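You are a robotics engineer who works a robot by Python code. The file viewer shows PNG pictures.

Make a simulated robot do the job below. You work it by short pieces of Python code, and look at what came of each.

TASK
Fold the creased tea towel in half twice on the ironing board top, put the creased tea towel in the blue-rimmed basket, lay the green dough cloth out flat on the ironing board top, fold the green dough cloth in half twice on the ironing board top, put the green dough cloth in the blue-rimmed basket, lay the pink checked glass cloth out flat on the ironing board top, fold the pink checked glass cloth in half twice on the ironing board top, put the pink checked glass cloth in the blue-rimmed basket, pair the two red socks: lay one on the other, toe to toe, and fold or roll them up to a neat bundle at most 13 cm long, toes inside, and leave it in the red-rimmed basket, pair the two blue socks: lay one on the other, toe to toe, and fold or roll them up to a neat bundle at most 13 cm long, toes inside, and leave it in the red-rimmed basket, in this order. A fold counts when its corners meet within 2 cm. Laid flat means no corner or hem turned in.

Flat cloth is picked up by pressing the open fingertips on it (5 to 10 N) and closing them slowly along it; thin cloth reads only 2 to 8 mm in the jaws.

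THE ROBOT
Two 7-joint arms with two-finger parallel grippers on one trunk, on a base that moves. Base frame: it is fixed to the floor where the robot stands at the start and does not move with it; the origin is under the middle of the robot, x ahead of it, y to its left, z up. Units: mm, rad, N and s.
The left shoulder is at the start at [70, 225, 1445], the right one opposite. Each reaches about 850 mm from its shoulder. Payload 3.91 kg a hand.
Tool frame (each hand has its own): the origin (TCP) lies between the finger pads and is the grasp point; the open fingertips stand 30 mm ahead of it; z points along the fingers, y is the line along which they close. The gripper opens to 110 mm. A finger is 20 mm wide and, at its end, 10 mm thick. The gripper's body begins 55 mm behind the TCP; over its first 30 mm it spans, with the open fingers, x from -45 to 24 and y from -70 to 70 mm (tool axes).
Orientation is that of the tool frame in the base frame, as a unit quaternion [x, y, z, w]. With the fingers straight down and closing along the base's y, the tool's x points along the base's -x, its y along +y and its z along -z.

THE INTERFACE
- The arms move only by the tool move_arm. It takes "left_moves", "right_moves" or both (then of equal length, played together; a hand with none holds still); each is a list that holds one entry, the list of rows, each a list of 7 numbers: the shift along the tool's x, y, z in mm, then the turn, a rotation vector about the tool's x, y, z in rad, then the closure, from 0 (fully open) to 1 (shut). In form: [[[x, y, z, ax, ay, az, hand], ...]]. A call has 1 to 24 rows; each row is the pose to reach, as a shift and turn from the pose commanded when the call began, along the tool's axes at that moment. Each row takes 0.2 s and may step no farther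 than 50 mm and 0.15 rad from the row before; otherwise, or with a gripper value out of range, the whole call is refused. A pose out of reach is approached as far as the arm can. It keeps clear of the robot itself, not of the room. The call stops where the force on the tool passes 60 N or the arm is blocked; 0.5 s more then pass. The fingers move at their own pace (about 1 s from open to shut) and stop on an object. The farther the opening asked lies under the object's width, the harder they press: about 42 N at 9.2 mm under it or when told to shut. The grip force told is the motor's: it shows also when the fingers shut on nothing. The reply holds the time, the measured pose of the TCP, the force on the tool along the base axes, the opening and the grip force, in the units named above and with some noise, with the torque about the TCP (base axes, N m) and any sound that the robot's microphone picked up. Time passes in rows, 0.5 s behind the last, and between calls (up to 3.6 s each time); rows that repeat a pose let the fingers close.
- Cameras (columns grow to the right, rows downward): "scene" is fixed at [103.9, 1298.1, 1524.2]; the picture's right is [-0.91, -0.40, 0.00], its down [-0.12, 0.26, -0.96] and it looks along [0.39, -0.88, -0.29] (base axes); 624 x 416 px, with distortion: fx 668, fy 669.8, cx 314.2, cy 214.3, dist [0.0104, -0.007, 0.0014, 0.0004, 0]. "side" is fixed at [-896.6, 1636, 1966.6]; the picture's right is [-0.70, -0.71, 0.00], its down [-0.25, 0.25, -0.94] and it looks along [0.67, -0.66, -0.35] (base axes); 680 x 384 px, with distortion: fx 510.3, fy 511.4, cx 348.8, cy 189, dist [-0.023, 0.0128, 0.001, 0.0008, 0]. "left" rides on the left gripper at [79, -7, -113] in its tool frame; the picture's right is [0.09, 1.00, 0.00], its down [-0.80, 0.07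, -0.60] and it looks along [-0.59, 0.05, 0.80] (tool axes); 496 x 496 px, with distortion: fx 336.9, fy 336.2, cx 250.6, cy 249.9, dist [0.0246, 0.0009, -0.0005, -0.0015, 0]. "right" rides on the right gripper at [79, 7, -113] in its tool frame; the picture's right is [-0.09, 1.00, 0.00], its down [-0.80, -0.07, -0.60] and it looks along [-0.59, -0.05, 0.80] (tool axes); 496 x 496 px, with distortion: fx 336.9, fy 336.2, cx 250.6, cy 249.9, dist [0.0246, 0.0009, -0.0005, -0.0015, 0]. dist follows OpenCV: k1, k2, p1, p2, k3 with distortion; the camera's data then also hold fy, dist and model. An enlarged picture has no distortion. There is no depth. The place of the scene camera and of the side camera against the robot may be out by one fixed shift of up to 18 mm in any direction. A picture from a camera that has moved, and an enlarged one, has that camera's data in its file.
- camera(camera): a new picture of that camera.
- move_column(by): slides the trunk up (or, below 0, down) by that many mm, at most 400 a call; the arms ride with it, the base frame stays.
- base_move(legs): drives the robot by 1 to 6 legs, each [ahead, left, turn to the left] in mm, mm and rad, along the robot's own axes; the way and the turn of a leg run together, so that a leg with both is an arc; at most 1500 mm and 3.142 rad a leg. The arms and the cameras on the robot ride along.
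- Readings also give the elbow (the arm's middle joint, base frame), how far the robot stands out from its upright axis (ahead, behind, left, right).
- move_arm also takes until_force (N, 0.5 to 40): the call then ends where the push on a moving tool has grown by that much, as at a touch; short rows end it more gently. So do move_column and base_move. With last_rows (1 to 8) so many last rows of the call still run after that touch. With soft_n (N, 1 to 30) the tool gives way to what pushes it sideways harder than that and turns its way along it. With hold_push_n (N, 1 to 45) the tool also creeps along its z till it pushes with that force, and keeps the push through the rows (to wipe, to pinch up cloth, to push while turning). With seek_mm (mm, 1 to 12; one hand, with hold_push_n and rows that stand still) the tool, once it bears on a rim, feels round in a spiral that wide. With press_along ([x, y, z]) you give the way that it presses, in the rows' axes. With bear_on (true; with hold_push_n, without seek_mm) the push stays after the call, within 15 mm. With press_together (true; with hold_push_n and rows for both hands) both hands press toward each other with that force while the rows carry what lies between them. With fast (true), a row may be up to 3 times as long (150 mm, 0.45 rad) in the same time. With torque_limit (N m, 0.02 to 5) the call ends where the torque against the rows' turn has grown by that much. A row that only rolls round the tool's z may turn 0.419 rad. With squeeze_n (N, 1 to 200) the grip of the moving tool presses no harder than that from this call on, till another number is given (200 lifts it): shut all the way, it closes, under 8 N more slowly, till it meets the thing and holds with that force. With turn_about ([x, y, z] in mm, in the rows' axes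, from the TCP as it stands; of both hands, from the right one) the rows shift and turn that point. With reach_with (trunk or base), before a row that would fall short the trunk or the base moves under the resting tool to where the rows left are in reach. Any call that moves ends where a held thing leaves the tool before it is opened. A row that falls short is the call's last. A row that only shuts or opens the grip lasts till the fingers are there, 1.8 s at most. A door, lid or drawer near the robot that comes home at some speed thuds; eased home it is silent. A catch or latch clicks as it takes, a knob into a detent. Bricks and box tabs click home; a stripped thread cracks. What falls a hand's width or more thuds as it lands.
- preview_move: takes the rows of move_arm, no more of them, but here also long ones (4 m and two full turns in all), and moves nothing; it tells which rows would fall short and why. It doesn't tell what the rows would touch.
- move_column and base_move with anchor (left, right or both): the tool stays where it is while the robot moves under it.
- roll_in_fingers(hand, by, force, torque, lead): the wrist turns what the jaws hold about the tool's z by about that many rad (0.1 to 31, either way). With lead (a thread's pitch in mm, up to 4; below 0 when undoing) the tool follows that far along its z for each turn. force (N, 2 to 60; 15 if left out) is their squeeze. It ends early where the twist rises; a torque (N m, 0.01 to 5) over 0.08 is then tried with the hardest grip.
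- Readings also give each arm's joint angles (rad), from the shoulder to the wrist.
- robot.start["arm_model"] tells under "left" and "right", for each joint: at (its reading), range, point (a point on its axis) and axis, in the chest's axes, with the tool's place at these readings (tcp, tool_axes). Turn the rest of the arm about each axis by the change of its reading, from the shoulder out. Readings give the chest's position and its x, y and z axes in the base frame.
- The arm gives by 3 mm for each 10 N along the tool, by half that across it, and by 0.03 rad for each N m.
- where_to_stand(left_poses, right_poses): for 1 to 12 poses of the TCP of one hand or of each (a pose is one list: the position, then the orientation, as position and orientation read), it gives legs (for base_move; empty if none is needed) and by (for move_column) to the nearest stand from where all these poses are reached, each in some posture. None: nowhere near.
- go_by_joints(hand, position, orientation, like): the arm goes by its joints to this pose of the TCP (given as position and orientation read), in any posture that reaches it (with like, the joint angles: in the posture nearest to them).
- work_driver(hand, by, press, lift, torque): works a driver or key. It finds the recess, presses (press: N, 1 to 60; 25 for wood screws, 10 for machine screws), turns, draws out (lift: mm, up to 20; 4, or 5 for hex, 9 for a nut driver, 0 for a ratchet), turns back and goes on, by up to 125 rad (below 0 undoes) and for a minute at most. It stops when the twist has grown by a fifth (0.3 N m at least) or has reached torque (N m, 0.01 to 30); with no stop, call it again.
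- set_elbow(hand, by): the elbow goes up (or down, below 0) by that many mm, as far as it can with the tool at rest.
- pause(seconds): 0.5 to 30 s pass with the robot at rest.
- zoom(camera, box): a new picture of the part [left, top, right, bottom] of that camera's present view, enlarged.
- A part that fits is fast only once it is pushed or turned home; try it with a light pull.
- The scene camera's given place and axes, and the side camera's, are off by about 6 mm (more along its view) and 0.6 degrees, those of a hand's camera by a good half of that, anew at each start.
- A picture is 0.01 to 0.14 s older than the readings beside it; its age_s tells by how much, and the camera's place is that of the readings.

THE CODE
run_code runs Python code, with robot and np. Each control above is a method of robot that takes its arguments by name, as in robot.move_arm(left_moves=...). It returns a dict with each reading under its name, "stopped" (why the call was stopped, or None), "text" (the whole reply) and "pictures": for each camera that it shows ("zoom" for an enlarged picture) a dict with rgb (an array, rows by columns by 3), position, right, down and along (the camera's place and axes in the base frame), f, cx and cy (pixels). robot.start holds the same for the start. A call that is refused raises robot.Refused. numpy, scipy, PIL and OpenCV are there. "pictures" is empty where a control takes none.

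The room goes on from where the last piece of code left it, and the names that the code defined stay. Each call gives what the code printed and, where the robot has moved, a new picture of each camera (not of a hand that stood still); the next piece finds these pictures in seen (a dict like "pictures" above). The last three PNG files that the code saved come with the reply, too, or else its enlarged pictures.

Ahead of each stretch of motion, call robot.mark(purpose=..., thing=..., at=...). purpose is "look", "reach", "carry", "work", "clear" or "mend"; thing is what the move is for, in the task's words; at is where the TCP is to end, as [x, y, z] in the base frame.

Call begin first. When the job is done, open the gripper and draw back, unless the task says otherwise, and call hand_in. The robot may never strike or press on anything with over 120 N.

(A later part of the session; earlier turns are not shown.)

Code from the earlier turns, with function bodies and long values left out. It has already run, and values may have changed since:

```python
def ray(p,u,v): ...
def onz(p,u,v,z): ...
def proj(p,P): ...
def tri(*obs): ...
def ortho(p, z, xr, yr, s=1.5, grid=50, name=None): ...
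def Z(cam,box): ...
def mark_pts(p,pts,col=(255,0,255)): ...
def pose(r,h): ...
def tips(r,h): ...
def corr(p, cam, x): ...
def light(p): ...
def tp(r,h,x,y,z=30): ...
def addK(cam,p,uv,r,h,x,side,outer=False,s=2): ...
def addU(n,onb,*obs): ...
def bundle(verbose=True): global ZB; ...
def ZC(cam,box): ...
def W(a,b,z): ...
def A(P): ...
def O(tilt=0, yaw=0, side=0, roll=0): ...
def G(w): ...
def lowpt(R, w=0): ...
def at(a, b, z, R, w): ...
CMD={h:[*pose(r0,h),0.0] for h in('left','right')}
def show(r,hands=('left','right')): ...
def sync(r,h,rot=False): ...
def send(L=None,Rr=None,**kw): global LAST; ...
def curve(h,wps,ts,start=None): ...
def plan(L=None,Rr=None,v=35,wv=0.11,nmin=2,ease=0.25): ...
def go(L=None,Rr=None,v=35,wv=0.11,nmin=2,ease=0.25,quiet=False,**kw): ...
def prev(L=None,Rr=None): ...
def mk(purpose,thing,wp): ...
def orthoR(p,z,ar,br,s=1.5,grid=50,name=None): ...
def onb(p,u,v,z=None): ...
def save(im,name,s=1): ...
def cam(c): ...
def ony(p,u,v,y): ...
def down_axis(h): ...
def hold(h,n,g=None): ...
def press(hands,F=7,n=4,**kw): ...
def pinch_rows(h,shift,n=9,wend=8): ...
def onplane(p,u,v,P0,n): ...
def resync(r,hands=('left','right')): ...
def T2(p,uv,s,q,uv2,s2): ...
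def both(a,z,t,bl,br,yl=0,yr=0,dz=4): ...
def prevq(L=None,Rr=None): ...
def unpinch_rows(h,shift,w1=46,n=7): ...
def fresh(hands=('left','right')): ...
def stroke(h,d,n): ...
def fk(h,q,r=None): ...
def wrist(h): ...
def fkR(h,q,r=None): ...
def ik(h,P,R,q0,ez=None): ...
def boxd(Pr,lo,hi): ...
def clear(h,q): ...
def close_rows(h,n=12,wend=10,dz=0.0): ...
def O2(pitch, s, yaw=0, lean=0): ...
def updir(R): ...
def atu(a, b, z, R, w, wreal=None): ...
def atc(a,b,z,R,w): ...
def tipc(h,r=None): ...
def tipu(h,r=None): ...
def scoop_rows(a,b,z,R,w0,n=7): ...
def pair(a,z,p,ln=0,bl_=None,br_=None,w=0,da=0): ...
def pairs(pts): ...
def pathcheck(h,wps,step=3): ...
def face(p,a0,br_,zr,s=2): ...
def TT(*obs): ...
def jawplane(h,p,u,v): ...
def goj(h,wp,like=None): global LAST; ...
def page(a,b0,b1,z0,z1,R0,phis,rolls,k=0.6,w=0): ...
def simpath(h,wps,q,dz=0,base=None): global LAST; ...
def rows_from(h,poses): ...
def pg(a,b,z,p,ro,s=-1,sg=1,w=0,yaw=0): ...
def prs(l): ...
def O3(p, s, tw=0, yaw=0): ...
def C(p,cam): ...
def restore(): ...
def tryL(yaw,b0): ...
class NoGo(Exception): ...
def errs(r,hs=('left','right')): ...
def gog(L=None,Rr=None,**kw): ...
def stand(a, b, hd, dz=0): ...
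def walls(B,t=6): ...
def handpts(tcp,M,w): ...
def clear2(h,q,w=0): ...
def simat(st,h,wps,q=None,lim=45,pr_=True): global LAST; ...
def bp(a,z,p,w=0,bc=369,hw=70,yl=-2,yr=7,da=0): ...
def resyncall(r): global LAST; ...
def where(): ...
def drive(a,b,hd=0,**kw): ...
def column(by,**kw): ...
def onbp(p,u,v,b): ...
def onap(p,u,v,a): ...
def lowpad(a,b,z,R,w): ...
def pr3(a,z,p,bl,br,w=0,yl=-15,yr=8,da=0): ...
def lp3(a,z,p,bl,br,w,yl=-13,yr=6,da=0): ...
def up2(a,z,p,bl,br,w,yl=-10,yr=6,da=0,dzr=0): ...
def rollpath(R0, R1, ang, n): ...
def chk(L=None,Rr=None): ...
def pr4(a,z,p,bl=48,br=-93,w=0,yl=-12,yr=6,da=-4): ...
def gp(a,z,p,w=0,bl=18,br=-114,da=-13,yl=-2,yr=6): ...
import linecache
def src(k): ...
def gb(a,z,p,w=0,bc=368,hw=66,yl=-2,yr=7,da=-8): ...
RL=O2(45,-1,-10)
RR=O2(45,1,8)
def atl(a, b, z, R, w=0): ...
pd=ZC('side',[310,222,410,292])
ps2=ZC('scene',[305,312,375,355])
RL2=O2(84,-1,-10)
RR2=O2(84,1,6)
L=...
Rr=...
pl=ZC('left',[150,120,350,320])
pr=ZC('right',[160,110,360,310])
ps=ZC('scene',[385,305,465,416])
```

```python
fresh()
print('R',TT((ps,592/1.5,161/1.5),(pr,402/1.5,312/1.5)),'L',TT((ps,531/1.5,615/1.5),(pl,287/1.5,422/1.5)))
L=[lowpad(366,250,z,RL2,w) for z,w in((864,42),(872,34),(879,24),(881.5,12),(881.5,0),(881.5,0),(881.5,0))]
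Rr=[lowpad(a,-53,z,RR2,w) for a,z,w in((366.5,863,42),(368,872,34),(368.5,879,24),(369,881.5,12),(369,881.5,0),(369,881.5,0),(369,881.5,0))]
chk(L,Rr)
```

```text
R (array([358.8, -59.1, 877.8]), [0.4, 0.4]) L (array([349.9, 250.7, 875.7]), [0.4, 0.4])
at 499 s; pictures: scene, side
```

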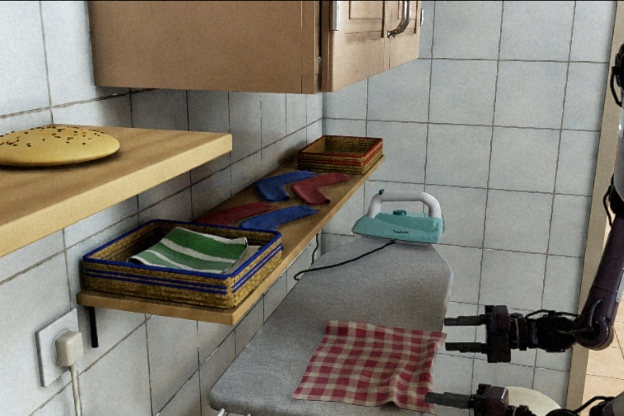

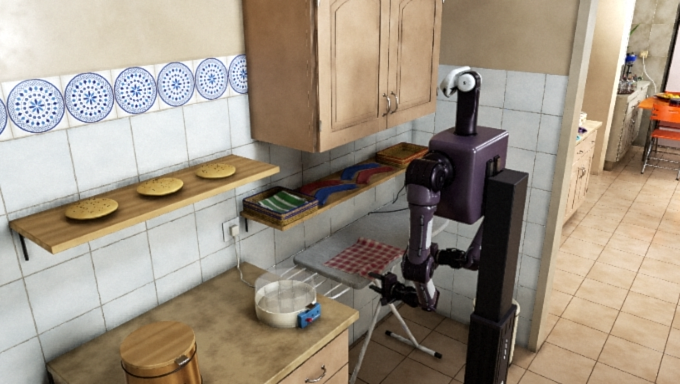

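```python
L=[lowpad(365.5,b,z,RL2,w) for b,z,w in((246,862,42),(243,871,34),(243,879,24),(243,881.5,12),(243,881.5,0),(243,881.5,0),(243,881.5,0))]
Rr=[lowpad(a,-51,z,RR2,w) for a,z,w in((366,863,42),(367.5,872,34),(368.5,879,24),(369,881.5,12),(369,881.5,0),(369,881.5,0),(369,881.5,0))]
chk(L,Rr); r=send(L,Rr); show(r)
ps=ZC('scene',[385,305,465,416]); save(ps,'a3.png',1.5)
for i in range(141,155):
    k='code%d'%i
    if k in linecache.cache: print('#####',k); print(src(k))
```

```text
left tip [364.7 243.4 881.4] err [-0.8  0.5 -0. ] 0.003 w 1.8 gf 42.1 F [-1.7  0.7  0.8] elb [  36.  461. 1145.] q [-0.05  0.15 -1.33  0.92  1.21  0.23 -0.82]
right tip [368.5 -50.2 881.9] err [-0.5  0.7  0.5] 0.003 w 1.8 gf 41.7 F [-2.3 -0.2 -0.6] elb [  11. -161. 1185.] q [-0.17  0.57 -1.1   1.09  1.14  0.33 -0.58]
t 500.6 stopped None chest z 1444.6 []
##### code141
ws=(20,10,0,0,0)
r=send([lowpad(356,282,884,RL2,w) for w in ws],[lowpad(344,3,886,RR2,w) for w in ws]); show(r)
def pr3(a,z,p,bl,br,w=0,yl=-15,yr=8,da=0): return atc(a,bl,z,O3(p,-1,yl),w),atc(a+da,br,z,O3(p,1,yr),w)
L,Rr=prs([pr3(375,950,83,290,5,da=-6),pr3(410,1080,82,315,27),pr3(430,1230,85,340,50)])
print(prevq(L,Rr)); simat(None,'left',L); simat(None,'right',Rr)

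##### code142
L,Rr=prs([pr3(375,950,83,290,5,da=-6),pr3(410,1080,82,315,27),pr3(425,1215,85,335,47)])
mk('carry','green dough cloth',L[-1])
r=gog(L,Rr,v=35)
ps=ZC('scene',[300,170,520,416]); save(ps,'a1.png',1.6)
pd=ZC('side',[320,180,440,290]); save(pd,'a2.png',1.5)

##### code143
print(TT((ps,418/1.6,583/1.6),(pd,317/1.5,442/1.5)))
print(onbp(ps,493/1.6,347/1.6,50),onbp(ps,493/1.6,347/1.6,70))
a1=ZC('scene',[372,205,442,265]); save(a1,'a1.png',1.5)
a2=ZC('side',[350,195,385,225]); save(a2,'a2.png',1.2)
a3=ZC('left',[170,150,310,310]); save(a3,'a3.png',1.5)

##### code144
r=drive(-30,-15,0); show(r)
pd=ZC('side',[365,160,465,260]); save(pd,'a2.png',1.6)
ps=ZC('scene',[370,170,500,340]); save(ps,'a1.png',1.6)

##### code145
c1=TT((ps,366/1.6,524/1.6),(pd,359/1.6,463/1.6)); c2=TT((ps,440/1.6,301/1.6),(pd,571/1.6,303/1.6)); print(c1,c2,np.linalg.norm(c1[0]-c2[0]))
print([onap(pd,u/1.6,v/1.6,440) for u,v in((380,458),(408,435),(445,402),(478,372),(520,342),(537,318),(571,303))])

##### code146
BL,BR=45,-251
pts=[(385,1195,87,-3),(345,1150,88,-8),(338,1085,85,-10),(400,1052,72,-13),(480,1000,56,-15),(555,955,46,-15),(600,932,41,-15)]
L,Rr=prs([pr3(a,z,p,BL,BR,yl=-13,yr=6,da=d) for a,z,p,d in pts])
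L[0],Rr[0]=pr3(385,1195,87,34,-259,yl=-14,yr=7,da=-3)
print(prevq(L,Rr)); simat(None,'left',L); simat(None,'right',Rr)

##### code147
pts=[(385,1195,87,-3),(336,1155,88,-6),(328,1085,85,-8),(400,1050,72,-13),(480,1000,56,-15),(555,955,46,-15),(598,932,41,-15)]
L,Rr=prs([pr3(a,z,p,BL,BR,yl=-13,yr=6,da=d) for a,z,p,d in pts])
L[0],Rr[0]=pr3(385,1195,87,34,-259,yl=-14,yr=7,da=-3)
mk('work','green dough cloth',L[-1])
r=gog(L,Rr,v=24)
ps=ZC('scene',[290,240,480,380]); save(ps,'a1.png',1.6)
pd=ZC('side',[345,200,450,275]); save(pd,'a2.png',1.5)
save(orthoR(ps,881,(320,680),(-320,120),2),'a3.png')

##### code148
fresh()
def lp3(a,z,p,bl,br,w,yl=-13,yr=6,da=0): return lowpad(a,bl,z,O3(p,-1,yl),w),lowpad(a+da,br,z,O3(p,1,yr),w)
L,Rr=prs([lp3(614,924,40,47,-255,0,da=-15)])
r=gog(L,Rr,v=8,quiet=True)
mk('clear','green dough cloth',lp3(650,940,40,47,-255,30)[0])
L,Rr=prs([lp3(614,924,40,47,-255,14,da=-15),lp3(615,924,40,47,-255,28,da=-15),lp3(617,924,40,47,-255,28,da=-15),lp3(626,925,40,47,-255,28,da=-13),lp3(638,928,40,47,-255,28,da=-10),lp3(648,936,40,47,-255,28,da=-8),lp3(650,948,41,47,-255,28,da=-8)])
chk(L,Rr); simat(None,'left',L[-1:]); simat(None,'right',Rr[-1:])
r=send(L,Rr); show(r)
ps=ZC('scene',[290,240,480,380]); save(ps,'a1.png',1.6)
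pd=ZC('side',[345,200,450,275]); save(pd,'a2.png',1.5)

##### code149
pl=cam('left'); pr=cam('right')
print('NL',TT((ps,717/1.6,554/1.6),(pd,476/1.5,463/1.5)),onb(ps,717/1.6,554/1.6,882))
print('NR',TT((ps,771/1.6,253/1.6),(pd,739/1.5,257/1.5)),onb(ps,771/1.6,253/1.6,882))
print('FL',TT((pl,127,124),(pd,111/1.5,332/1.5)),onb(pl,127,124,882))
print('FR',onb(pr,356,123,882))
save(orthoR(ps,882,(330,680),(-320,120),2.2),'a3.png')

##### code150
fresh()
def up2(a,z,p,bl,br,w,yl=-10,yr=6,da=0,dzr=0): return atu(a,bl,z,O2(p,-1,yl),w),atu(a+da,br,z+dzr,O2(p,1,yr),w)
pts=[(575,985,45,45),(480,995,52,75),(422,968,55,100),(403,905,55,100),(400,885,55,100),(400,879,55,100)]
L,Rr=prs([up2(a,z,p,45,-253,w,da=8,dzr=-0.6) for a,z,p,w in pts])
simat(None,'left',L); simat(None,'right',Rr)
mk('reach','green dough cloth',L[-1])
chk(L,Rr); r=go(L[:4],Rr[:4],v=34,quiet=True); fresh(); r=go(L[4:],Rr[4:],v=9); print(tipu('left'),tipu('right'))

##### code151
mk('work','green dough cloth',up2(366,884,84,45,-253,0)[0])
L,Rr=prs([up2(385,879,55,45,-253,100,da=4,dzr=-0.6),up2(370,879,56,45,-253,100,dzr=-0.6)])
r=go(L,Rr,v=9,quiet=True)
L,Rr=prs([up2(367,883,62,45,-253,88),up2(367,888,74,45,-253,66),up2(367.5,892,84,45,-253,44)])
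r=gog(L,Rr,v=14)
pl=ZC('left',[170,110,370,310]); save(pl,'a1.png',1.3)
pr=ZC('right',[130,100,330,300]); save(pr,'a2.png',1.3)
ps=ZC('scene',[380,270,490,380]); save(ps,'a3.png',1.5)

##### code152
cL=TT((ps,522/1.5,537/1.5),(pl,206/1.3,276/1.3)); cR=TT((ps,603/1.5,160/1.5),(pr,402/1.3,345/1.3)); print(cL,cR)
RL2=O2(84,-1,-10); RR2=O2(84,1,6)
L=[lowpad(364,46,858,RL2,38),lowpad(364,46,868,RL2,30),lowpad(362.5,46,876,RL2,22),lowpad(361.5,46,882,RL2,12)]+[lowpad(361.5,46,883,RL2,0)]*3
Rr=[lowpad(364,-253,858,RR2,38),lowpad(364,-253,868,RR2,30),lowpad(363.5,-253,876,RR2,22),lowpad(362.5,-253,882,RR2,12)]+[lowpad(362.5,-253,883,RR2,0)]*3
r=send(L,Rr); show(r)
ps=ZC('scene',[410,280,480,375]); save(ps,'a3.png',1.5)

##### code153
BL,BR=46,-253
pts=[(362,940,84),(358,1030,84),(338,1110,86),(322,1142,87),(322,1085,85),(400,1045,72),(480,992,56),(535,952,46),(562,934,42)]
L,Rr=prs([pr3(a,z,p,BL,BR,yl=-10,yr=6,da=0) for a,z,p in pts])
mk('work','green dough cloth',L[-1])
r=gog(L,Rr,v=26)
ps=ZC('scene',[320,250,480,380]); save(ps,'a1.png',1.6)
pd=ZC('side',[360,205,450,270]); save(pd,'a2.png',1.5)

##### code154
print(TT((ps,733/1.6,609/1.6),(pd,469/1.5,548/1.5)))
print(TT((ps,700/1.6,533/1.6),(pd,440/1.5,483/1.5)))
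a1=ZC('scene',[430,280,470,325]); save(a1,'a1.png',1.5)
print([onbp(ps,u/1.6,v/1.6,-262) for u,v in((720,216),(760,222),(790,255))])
at 501 s; pictures: scene, right, left, side, a3.png
```

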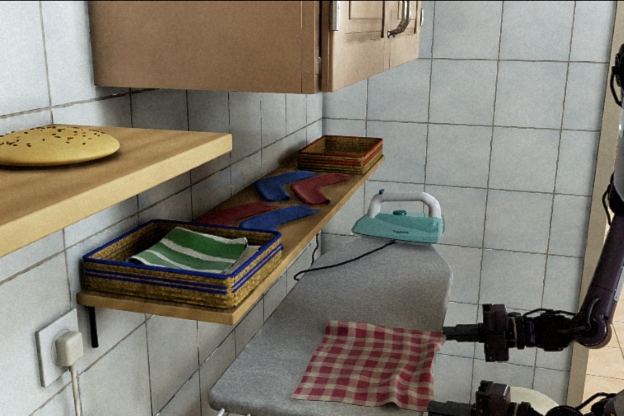

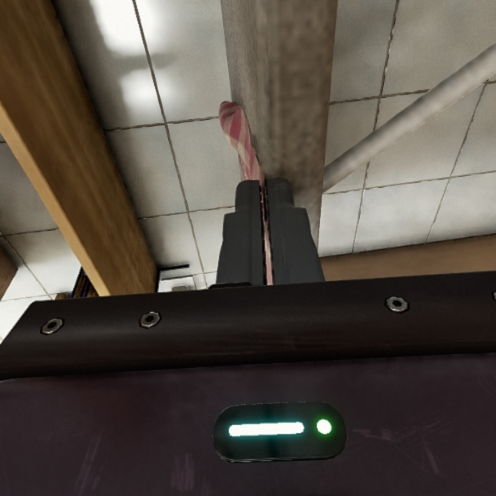

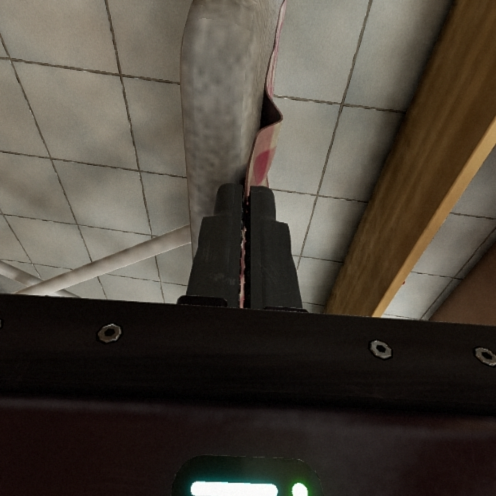

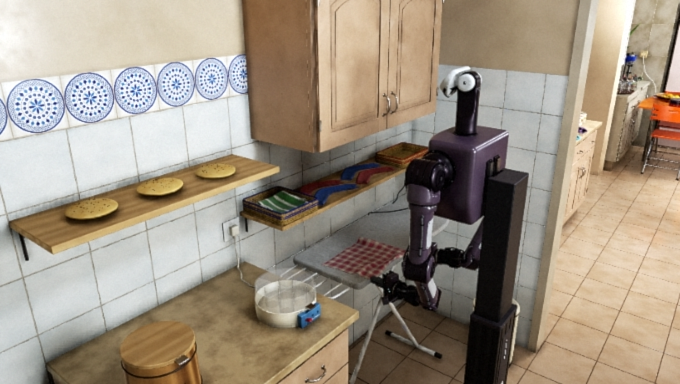

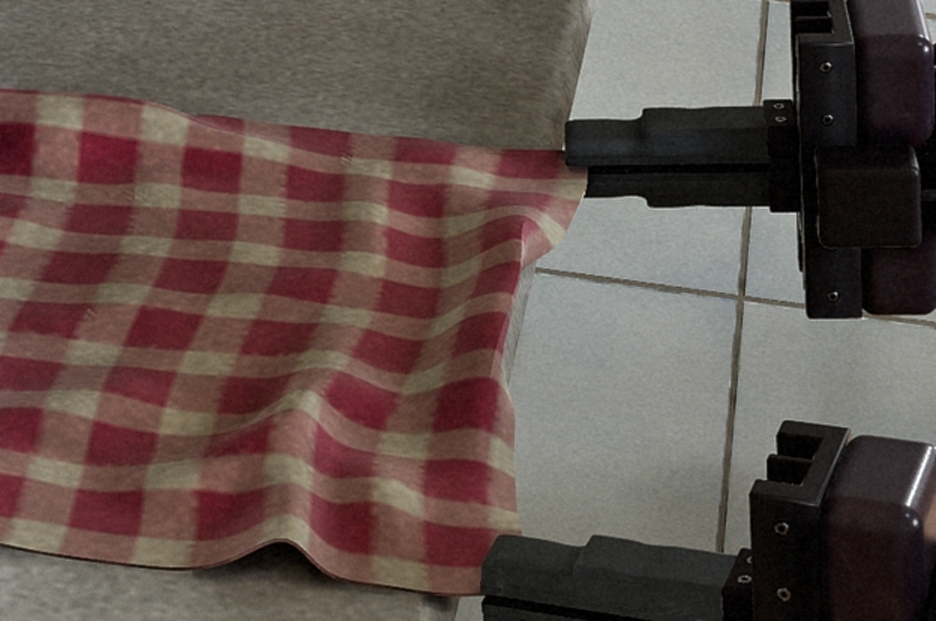

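```python
pts=[(364,940,84,247,-49,3),(358,1030,84,254,-44,1),(338,1110,86,262,-38,0),(326,1160,87,266,-36,-3)]
L,Rr=prs([pr3(a,z,p,bl,br,yl=-10,yr=6,da=d) for a,z,p,bl,br,d in pts])
mk('work','pink checked glass cloth',pr3(610,930,41,268,-40)[0])
r=gog(L,Rr,v=28)
ps=ZC('scene',[360,190,540,416]); save(ps,'a1.png',1.6)
pd=ZC('side',[330,170,450,290]); save(pd,'a2.png',1.5)
```

```text
left tip [ 325.2  266.9 1159.6] err [-0.8  0.9 -0.3] 0.003 w 1.8 gf 42.5 F [-1.6  0.3  1.8] elb [ -14.  600. 1200.] q [-0.25  0.64 -1.35  2.24  1.22  0.06 -1.6 ]
right tip [ 322.8  -35.2 1160.5] err [-0.2  0.7  0.4] 0.003 w 1.8 gf 42.3 F [-1.7 -1.1 -2.7] elb [ -11. -292. 1347.] q [-0.63  1.24 -0.94  2.34  1.3   0.13 -1.06]
t 503.5 stopped None chest z 1444.6 []
at 504 s; pictures: scene, right, left, side, a1.png, a2.png
```

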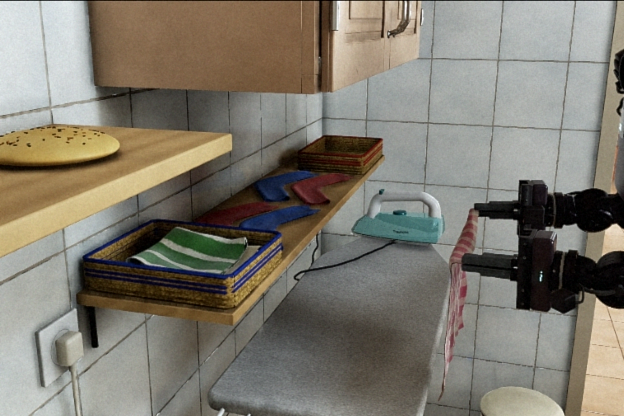

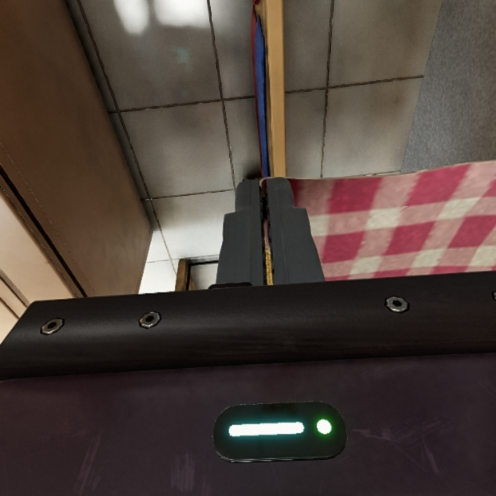

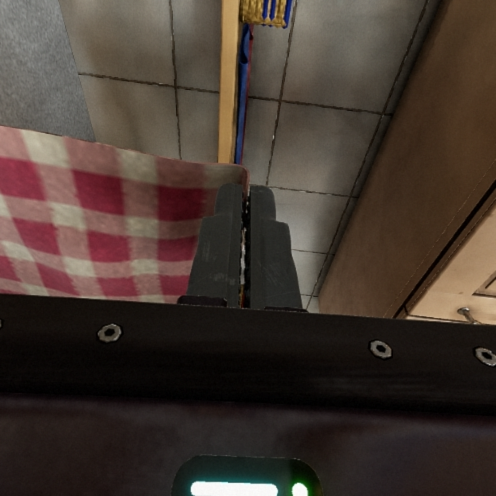

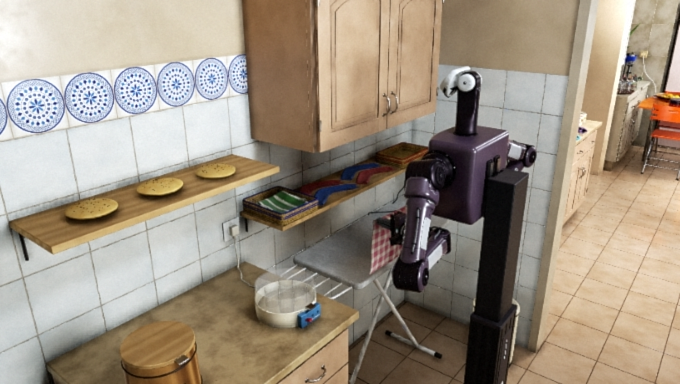

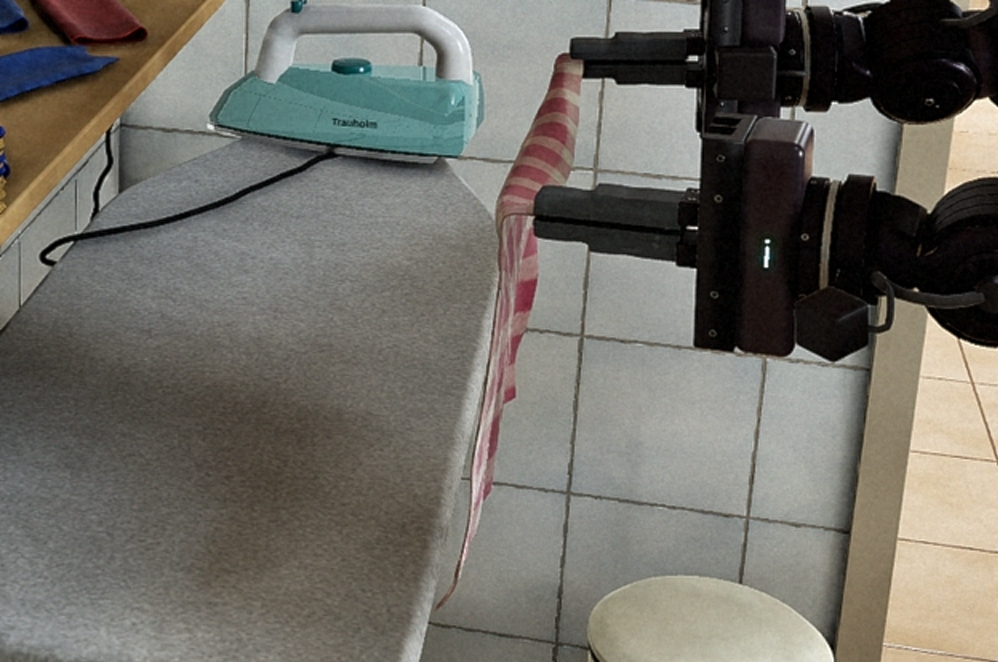

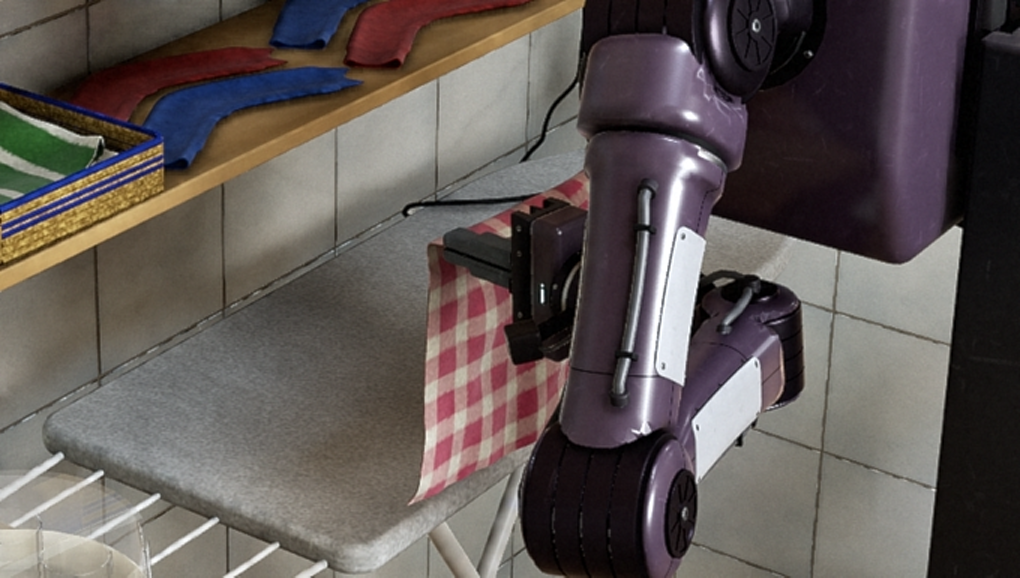

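```python
print(TT((ps,437/1.6,608/1.6),(pd,410/1.5,503/1.5)))
BL,BR=264,-38
pts=[(326,1085,85,0),(400,1050,72,2),(480,1000,56,4),(555,955,46,4),(600,931,41,4)]
L,Rr=prs([pr3(a,z,p,BL,BR,yl=-10,yr=6,da=d) for a,z,p,d in pts])
simat(None,'left',L); simat(None,'right',Rr)
r=gog(L,Rr,v=24)
ps=ZC('scene',[250,280,450,416]); save(ps,'a1.png',1.6)
pd=ZC('side',[310,215,410,292]); save(pd,'a2.png',1.5)
```

```text
(array([363.2, 261.4, 910.4]), [2.0, 2.0])
   l 0.0 [-0.24, 0.59, -1.31, 2.0, 1.18, 0.07, -1.41] el [-16.0, 585.0, 1191.0] wr [110.0, 302.0, 1104.0] {}
   l 0.0 [-0.11, 0.57, -1.16, 1.97, 0.97, -0.32, -1.31] el [21.0, 580.0, 1183.0] wr [194.0, 302.0, 1117.0] {}
   l 0.0 [0.03, 0.48, -0.93, 1.81, 0.51, -0.67, -1.06] el [63.0, 558.0, 1172.0] wr [300.0, 302.0, 1121.0] {}
   l 0.0 [0.18, 0.29, -0.72, 1.5, 0.1, -0.73, -0.91] el [110.0, 509.0, 1162.0] wr [399.0, 302.0, 1106.0] {}
   l 0.0 [0.32, 0.18, -0.63, 1.25, -0.06, -0.72, -0.88] el [151.0, 477.0, 1168.0] wr [458.0, 302.0, 1095.0] {'board': 44}
   r 0.0 [-0.55, 1.07, -0.95, 2.09, 1.19, 0.14, -0.97] el [-29.0, -271.0, 1304.0] wr [108.0, -61.0, 1104.0] {}
   r 0.0 [-0.35, 1.09, -0.85, 2.07, 0.86, -0.23, -0.85] el [2.0, -275.0, 1298.0] wr [194.0, -61.0, 1118.0] {}
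   r 0.0 [-0.08, 1.0, -0.73, 1.9, 0.26, -0.5, -0.58] el [44.0, -261.0, 1271.0] wr [303.0, -61.0, 1122.0] {}
   r 0.0 [0.2, 0.78, -0.69, 1.57, -0.17, -0.54, -0.48] el [102.0, -218.0, 1230.0] wr [402.0, -61.0, 1107.0] {}
   r 0.0 [0.38, 0.64, -0.69, 1.31, -0.33, -0.52, -0.49] el [148.0, -184.0, 1219.0] wr [460.0, -61.0, 1096.0] {'board': 44}
left tip [600.1 274.3 930. ] err [-1.   0.4  0.3] 0.004 w 1.8 gf 42.2 F [0.5 0.6 3.1] elb [ 156.  495. 1171.] q [ 0.34  0.24 -0.71  1.29 -0.07 -0.73 -0.78]
right tip [604.5 -46.9 930.6] err [-0.3  1.   0.3] 0.006 w 1.8 gf 41.8 F [-2.   0.7 -1.5] elb [ 145. -189. 1221.] q [ 0.36  0.66 -0.7   1.35 -0.32 -0.52 -0.48]
t 509.7 stopped None chest z 1444.0 []
at 510 s; pictures: scene, right, left, side, a1.png, a2.png
```

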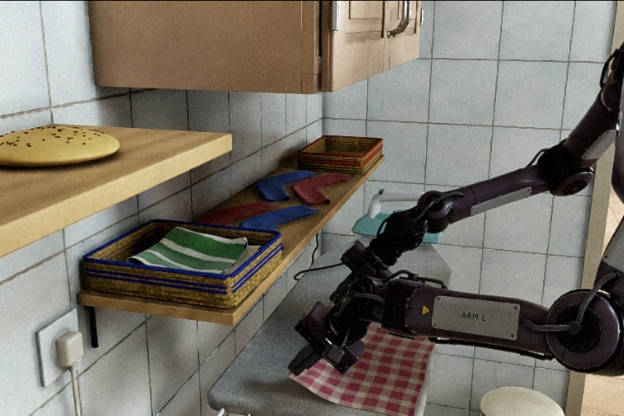

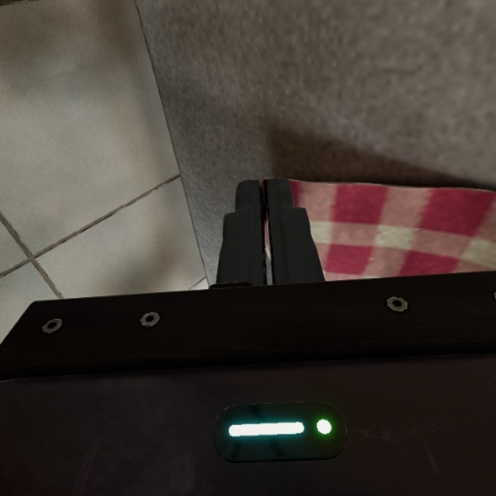

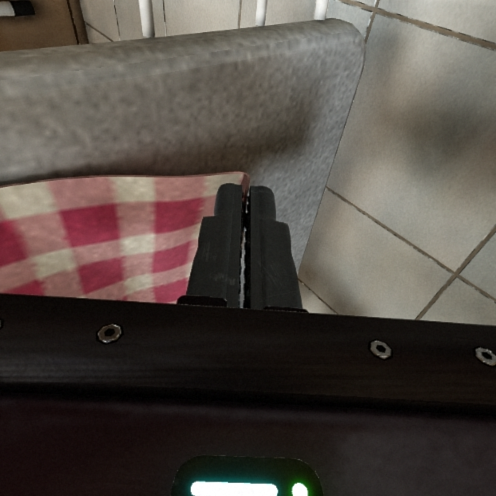

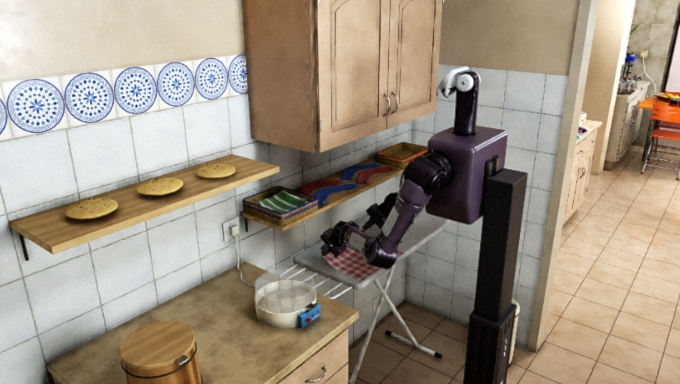

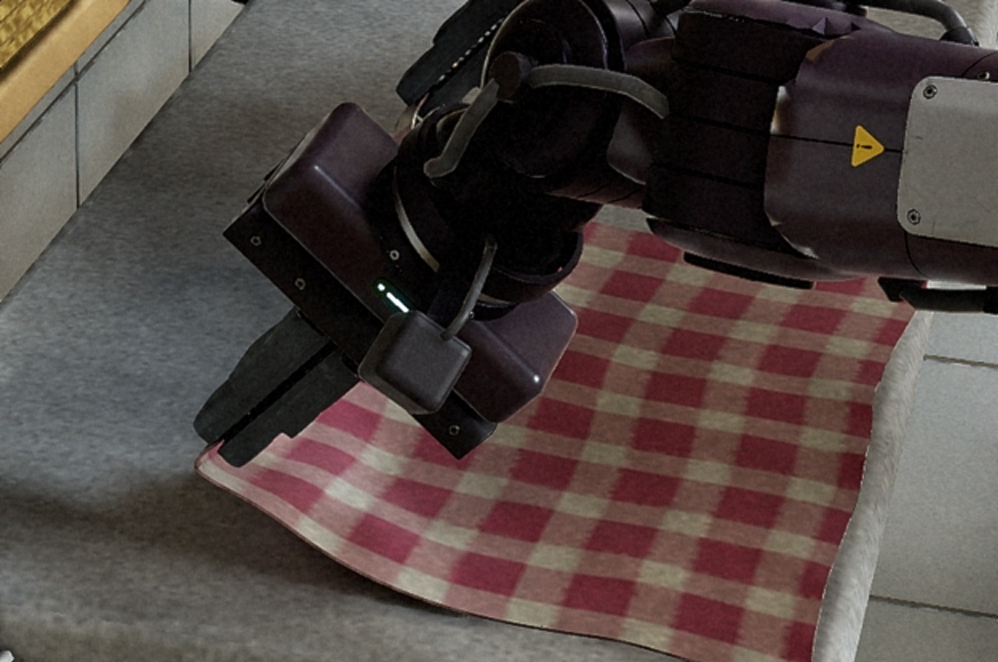

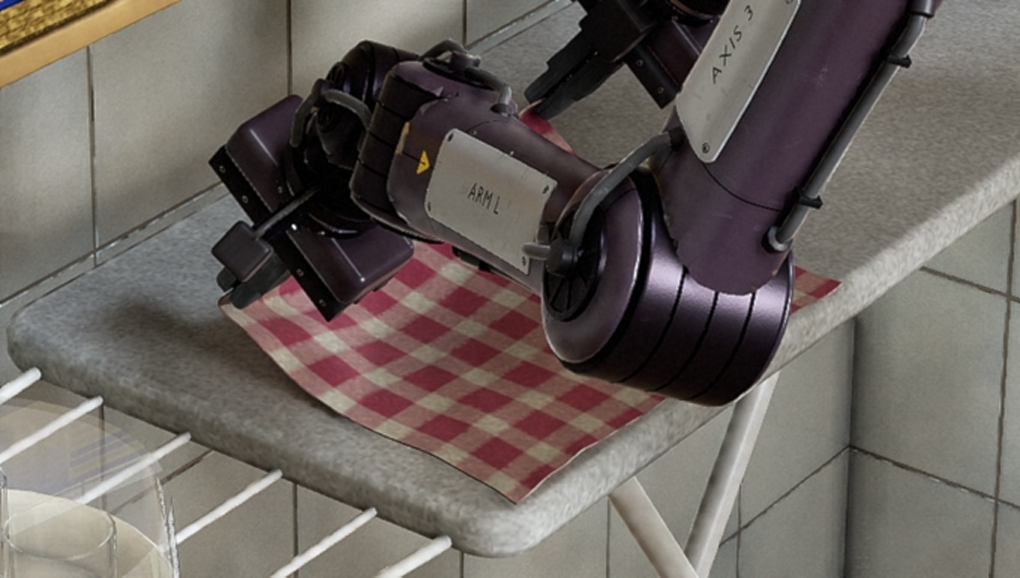

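```python
print('NL',onb(pd,517/1.5,503/1.5,881),'NR',onb(pd,841/1.5,281/1.5,881))
print([onb(ps,u/1.6,v/1.6,881) for u,v in((813,650),(835,560),(862,490),(874,400),(914,312))])
```

```text
NL [383.  292.1 881. ] NR [376.5 -30.9 881. ]
[array([385.6, 265.8, 881. ]), array([385.6, 205.8, 881. ]), array([382. , 153.8, 881. ]), array([385.6,  83. , 881. ]), array([378.1,   2.8, 881. ])]
at 510 s; pictures: none, as the robot has not moved
```

```python
print(tipc('left'),tipc('right'))
for h in('left','right'): print(A(CMD[h][0]+CMD[h][1].apply([0,0,30])))
print(A(L[-1][0]+L[-1][1].apply([0,0,30])))
```

```text
[599.  264.5 931.3] [603.8 -37.  931.4]
[600. 264. 931.]
[604. -38. 931.]
[600. 264. 931.]
at 510 s; pictures: none, as the robot has not moved
```

```python
fresh()
def lq(a,z,p,w,da=4): return lp3(a,z,p,266,-37,w,yl=-10,yr=6,da=da)
L,Rr=prs([lq(604,924,40,0)])
r=gog(L,Rr,v=8,quiet=True)
mk('clear','pink checked glass cloth',lq(640,948,41,28)[0])
L,Rr=prs([lq(604,924,40,14),lq(605,924,40,28),lq(607,924,40,28),lq(616,925,40,28),lq(628,928,40,28),lq(638,936,40,28),lq(640,948,41,28)])
chk(L,Rr); simat(None,'left',L[-1:]); simat(None,'right',Rr[-1:])
r=send(L,Rr); show(r)
ps=ZC('scene',[250,280,450,416]); save(ps,'a1.png',1.6)
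pd=ZC('side',[310,215,410,292]); save(pd,'a2.png',1.5)
```

```text
l 0.0 [0.48, 0.17, -0.65, 1.12, -0.17, -0.72, -0.79] el [198.0, 473.0, 1188.0] wr [509.0, 304.0, 1121.0] {'shelf': 21, 'bb': 40}
   r 0.0 [0.52, 0.57, -0.69, 1.18, -0.42, -0.52, -0.5] el [189.0, -167.0, 1227.0] wr [511.0, -60.0, 1122.0] {'shelf': 22}
left tip [651.2 276.1 955.7] err [-0.4  0.1 -0.2] 0.005 w 27.7 gf 0.0 F [-0.  -0.7  1.1] elb [ 195.  477. 1187.] q [ 0.48  0.18 -0.65  1.15 -0.17 -0.74 -0.78]
right tip [655.4 -47.8 956.4] err [ 0.1 -0.9 -0. ] 0.002 w 27.7 gf 0.1 F [-0.7 -1.2 -2.9] elb [ 185. -169. 1228.] q [ 0.51  0.59 -0.68  1.2  -0.43 -0.52 -0.49]
t 513.0 stopped None chest z 1444.0 []
at 513 s; pictures: scene, right, left, side, a1.png, a2.png
```

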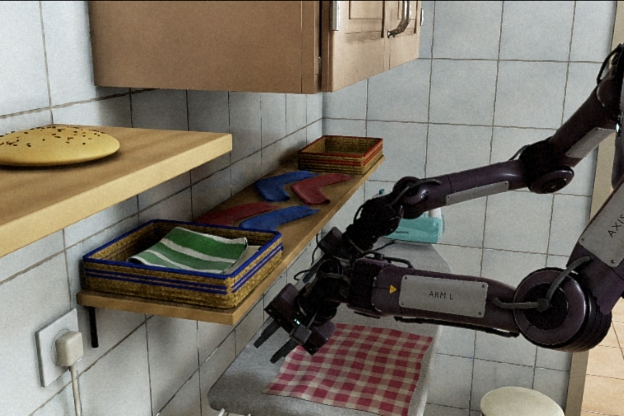

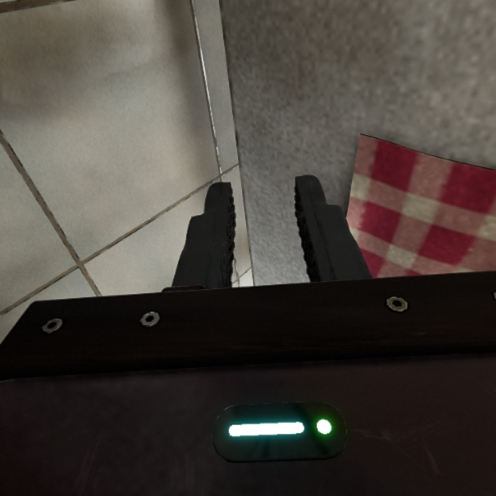

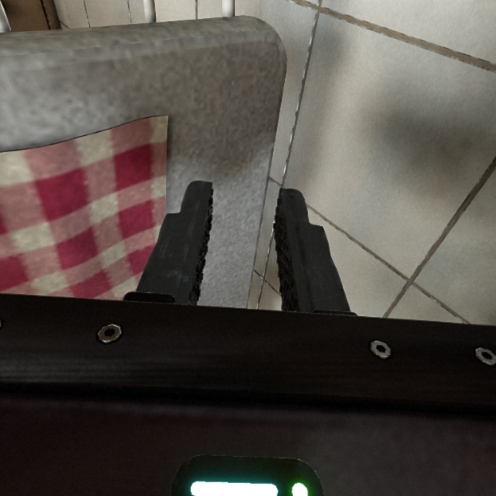

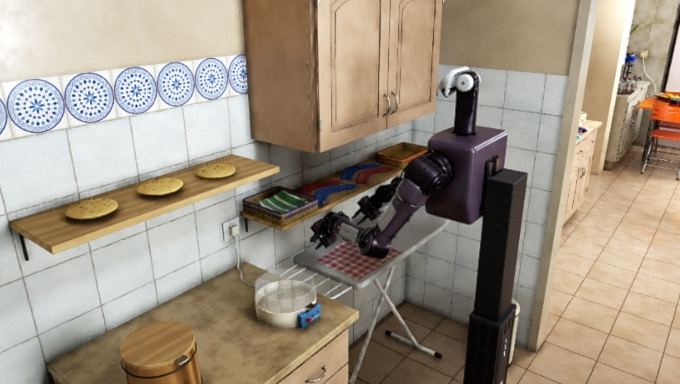

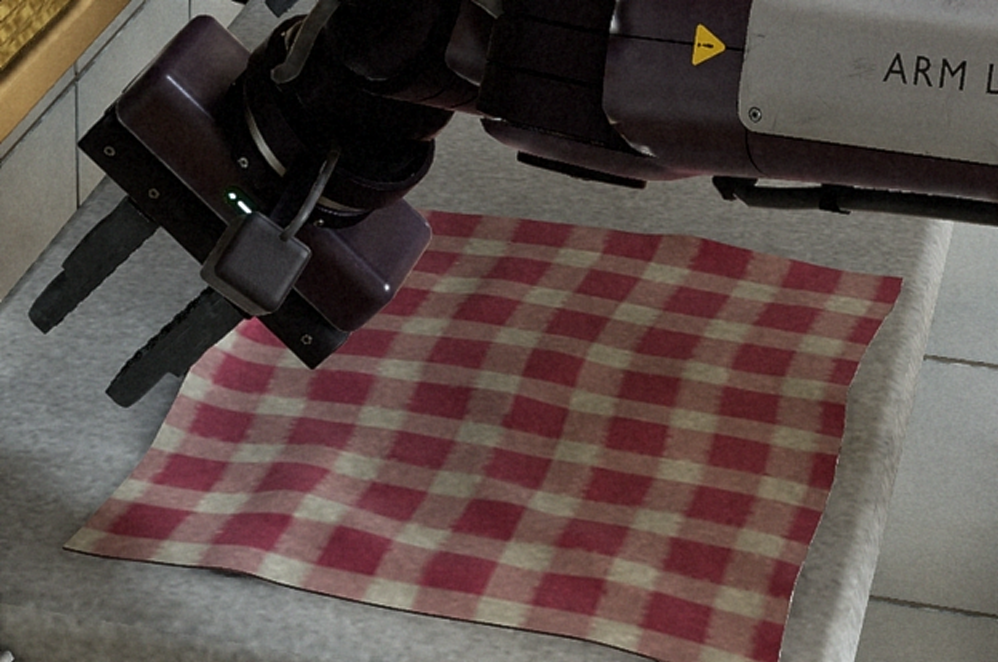

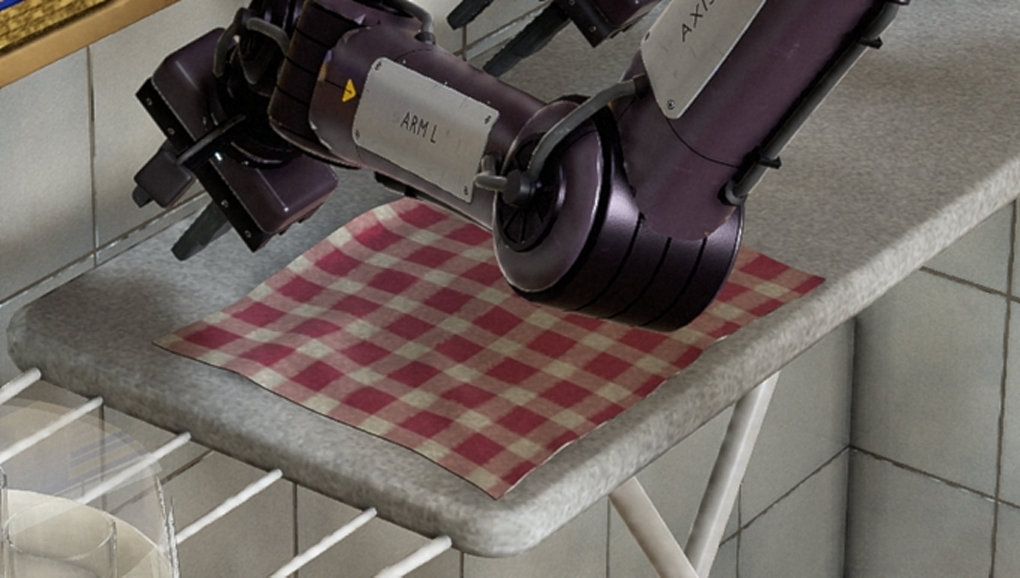

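```python
pl=cam('left'); pr=cam('right')
print('NL',onb(pd,497/1.5,499/1.5,881))
print('NR',TT((ps,902/1.6,279/1.6),(pd,826/1.5,279/1.5)),onb(ps,902/1.6,279/1.6,881))
print('FL',TT((ps,63/1.6,548/1.6),(pd,153/1.5,342/1.5)),onb(pl,168,116,881))
print('FR',onb(pr,360,134,881))
save(orthoR(ps,882,(330,700),(-100,340),2),'a3.png')
p1=ZC('side',[325,235,360,265]); save(p1,'a1.png',1.3)
```

```text
NL [394.  295.3 881. ]
NR (array([386.5, -30.4, 879.2]), [0.1, 0.1]) [386.2 -26.4 881. ]
FL (array([659.3, 271.2, 877.6]), [0.0, 0.0]) [657.1 275.  881. ]
FR [645.5 -42.3 881. ]
at 513 s; pictures: a3.png, a1.png
```

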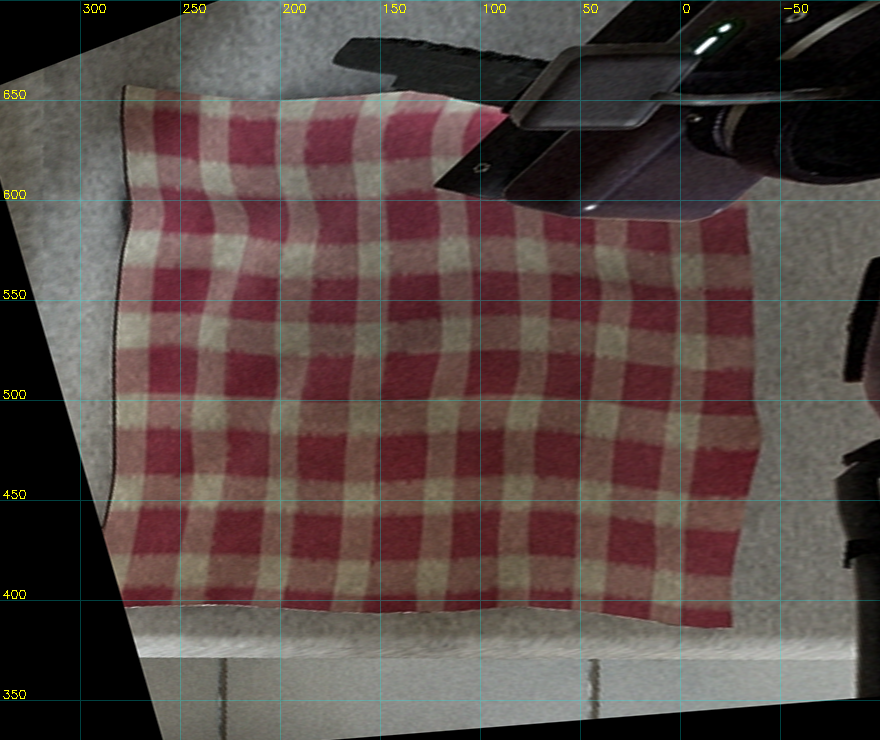

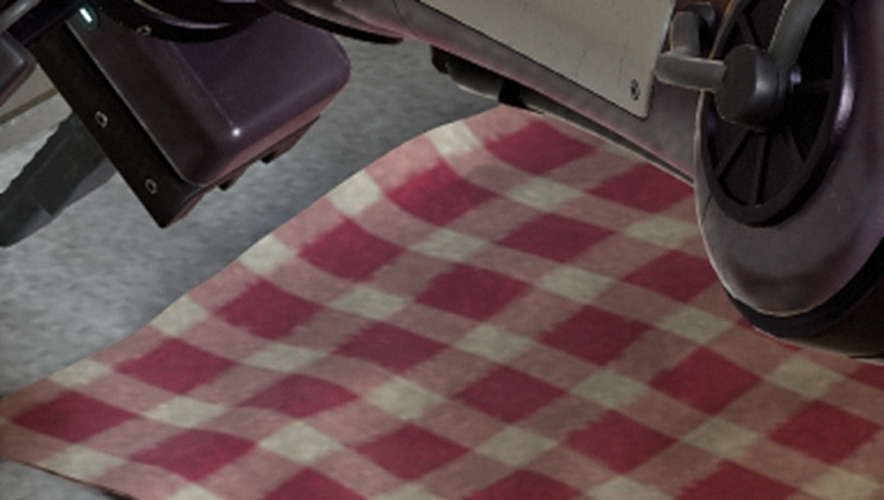

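```python
fresh()
pts=[(575,985,45,45,270,-30),(490,995,52,75,276,-24),(430,968,55,100,280,-19),(416,905,55,100,281,-18)]
L,Rr=prs([up2(a,z,p,bl,br,w,da=-8,dzr=-0.6) for a,z,p,w,bl,br in pts])
simat(None,'left',L); simat(None,'right',Rr)
mk('reach','pink checked glass cloth',up2(414,879,55,281,-18,100)[0])
r=gog(L,Rr,v=34)
ps=ZC('scene',[255,305,445,416]); save(ps,'a1.png',1.6)
pl=ZC('left',[200,60,440,300]); save(pl,'a2.png',1.5)
pr=ZC('right',[60,50,300,290]); save(pr,'a3.png',1.5)
```

```text
l 0.0 [0.29, 0.39, -0.85, 1.55, 0.08, -0.85, -0.86] el [138.0, 535.0, 1177.0] wr [406.0, 300.0, 1125.0] {}
   l 0.0 [0.09, 0.55, -1.03, 1.78, 0.52, -0.72, -1.04] el [79.0, 576.0, 1181.0] wr [297.0, 310.0, 1101.0] {}
   l 0.0 [-0.04, 0.57, -1.14, 1.75, 0.74, -0.52, -1.1] el [43.0, 580.0, 1181.0] wr [224.0, 316.0, 1053.0] {'board': 2}
   l 0.0 [-0.05, 0.48, -1.17, 1.51, 0.73, -0.37, -1.01] el [39.0, 557.0, 1170.0] wr [210.0, 317.0, 990.0] {'board': 26}
   r 0.0 [0.22, 0.83, -0.74, 1.66, -0.17, -0.63, -0.49] el [107.0, -228.0, 1239.0] wr [396.0, -48.0, 1124.0] {}
   r 0.0 [-0.06, 0.98, -0.84, 1.89, 0.32, -0.56, -0.66] el [49.0, -256.0, 1263.0] wr [287.0, -45.0, 1100.0] {}
   r 0.0 [-0.21, 0.94, -0.94, 1.84, 0.6, -0.39, -0.8] el [18.0, -248.0, 1255.0] wr [214.0, -41.0, 1053.0] {'board': 8}
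   r 0.0 [-0.2, 0.8, -0.98, 1.61, 0.62, -0.25, -0.79] el [14.0, -219.0, 1225.0] wr [200.0, -40.0, 990.0] {'board': 25}
left tip [387.9 285.5 863.6] err [ 0.1 -0.4 -0.4] 0.01 w 100.1 gf 0.1 F [-0.7  0.4  1. ] elb [  50.  563. 1172.] q [ 0.    0.5  -1.24  1.5   0.76 -0.4  -0.96]
right tip [379.8 -20.3 863.1] err [ 0.3  0.6 -0.4] 0.004 w 99.9 gf 0.2 F [-0.9 -0.7 -1. ] elb [  18. -220. 1227.] q [-0.18  0.81 -1.02  1.6   0.64 -0.26 -0.78]
t 515.9 stopped None chest z 1444.3 []
at 516 s; pictures: scene, right, left, side, a1.png, a2.png, a3.png
```

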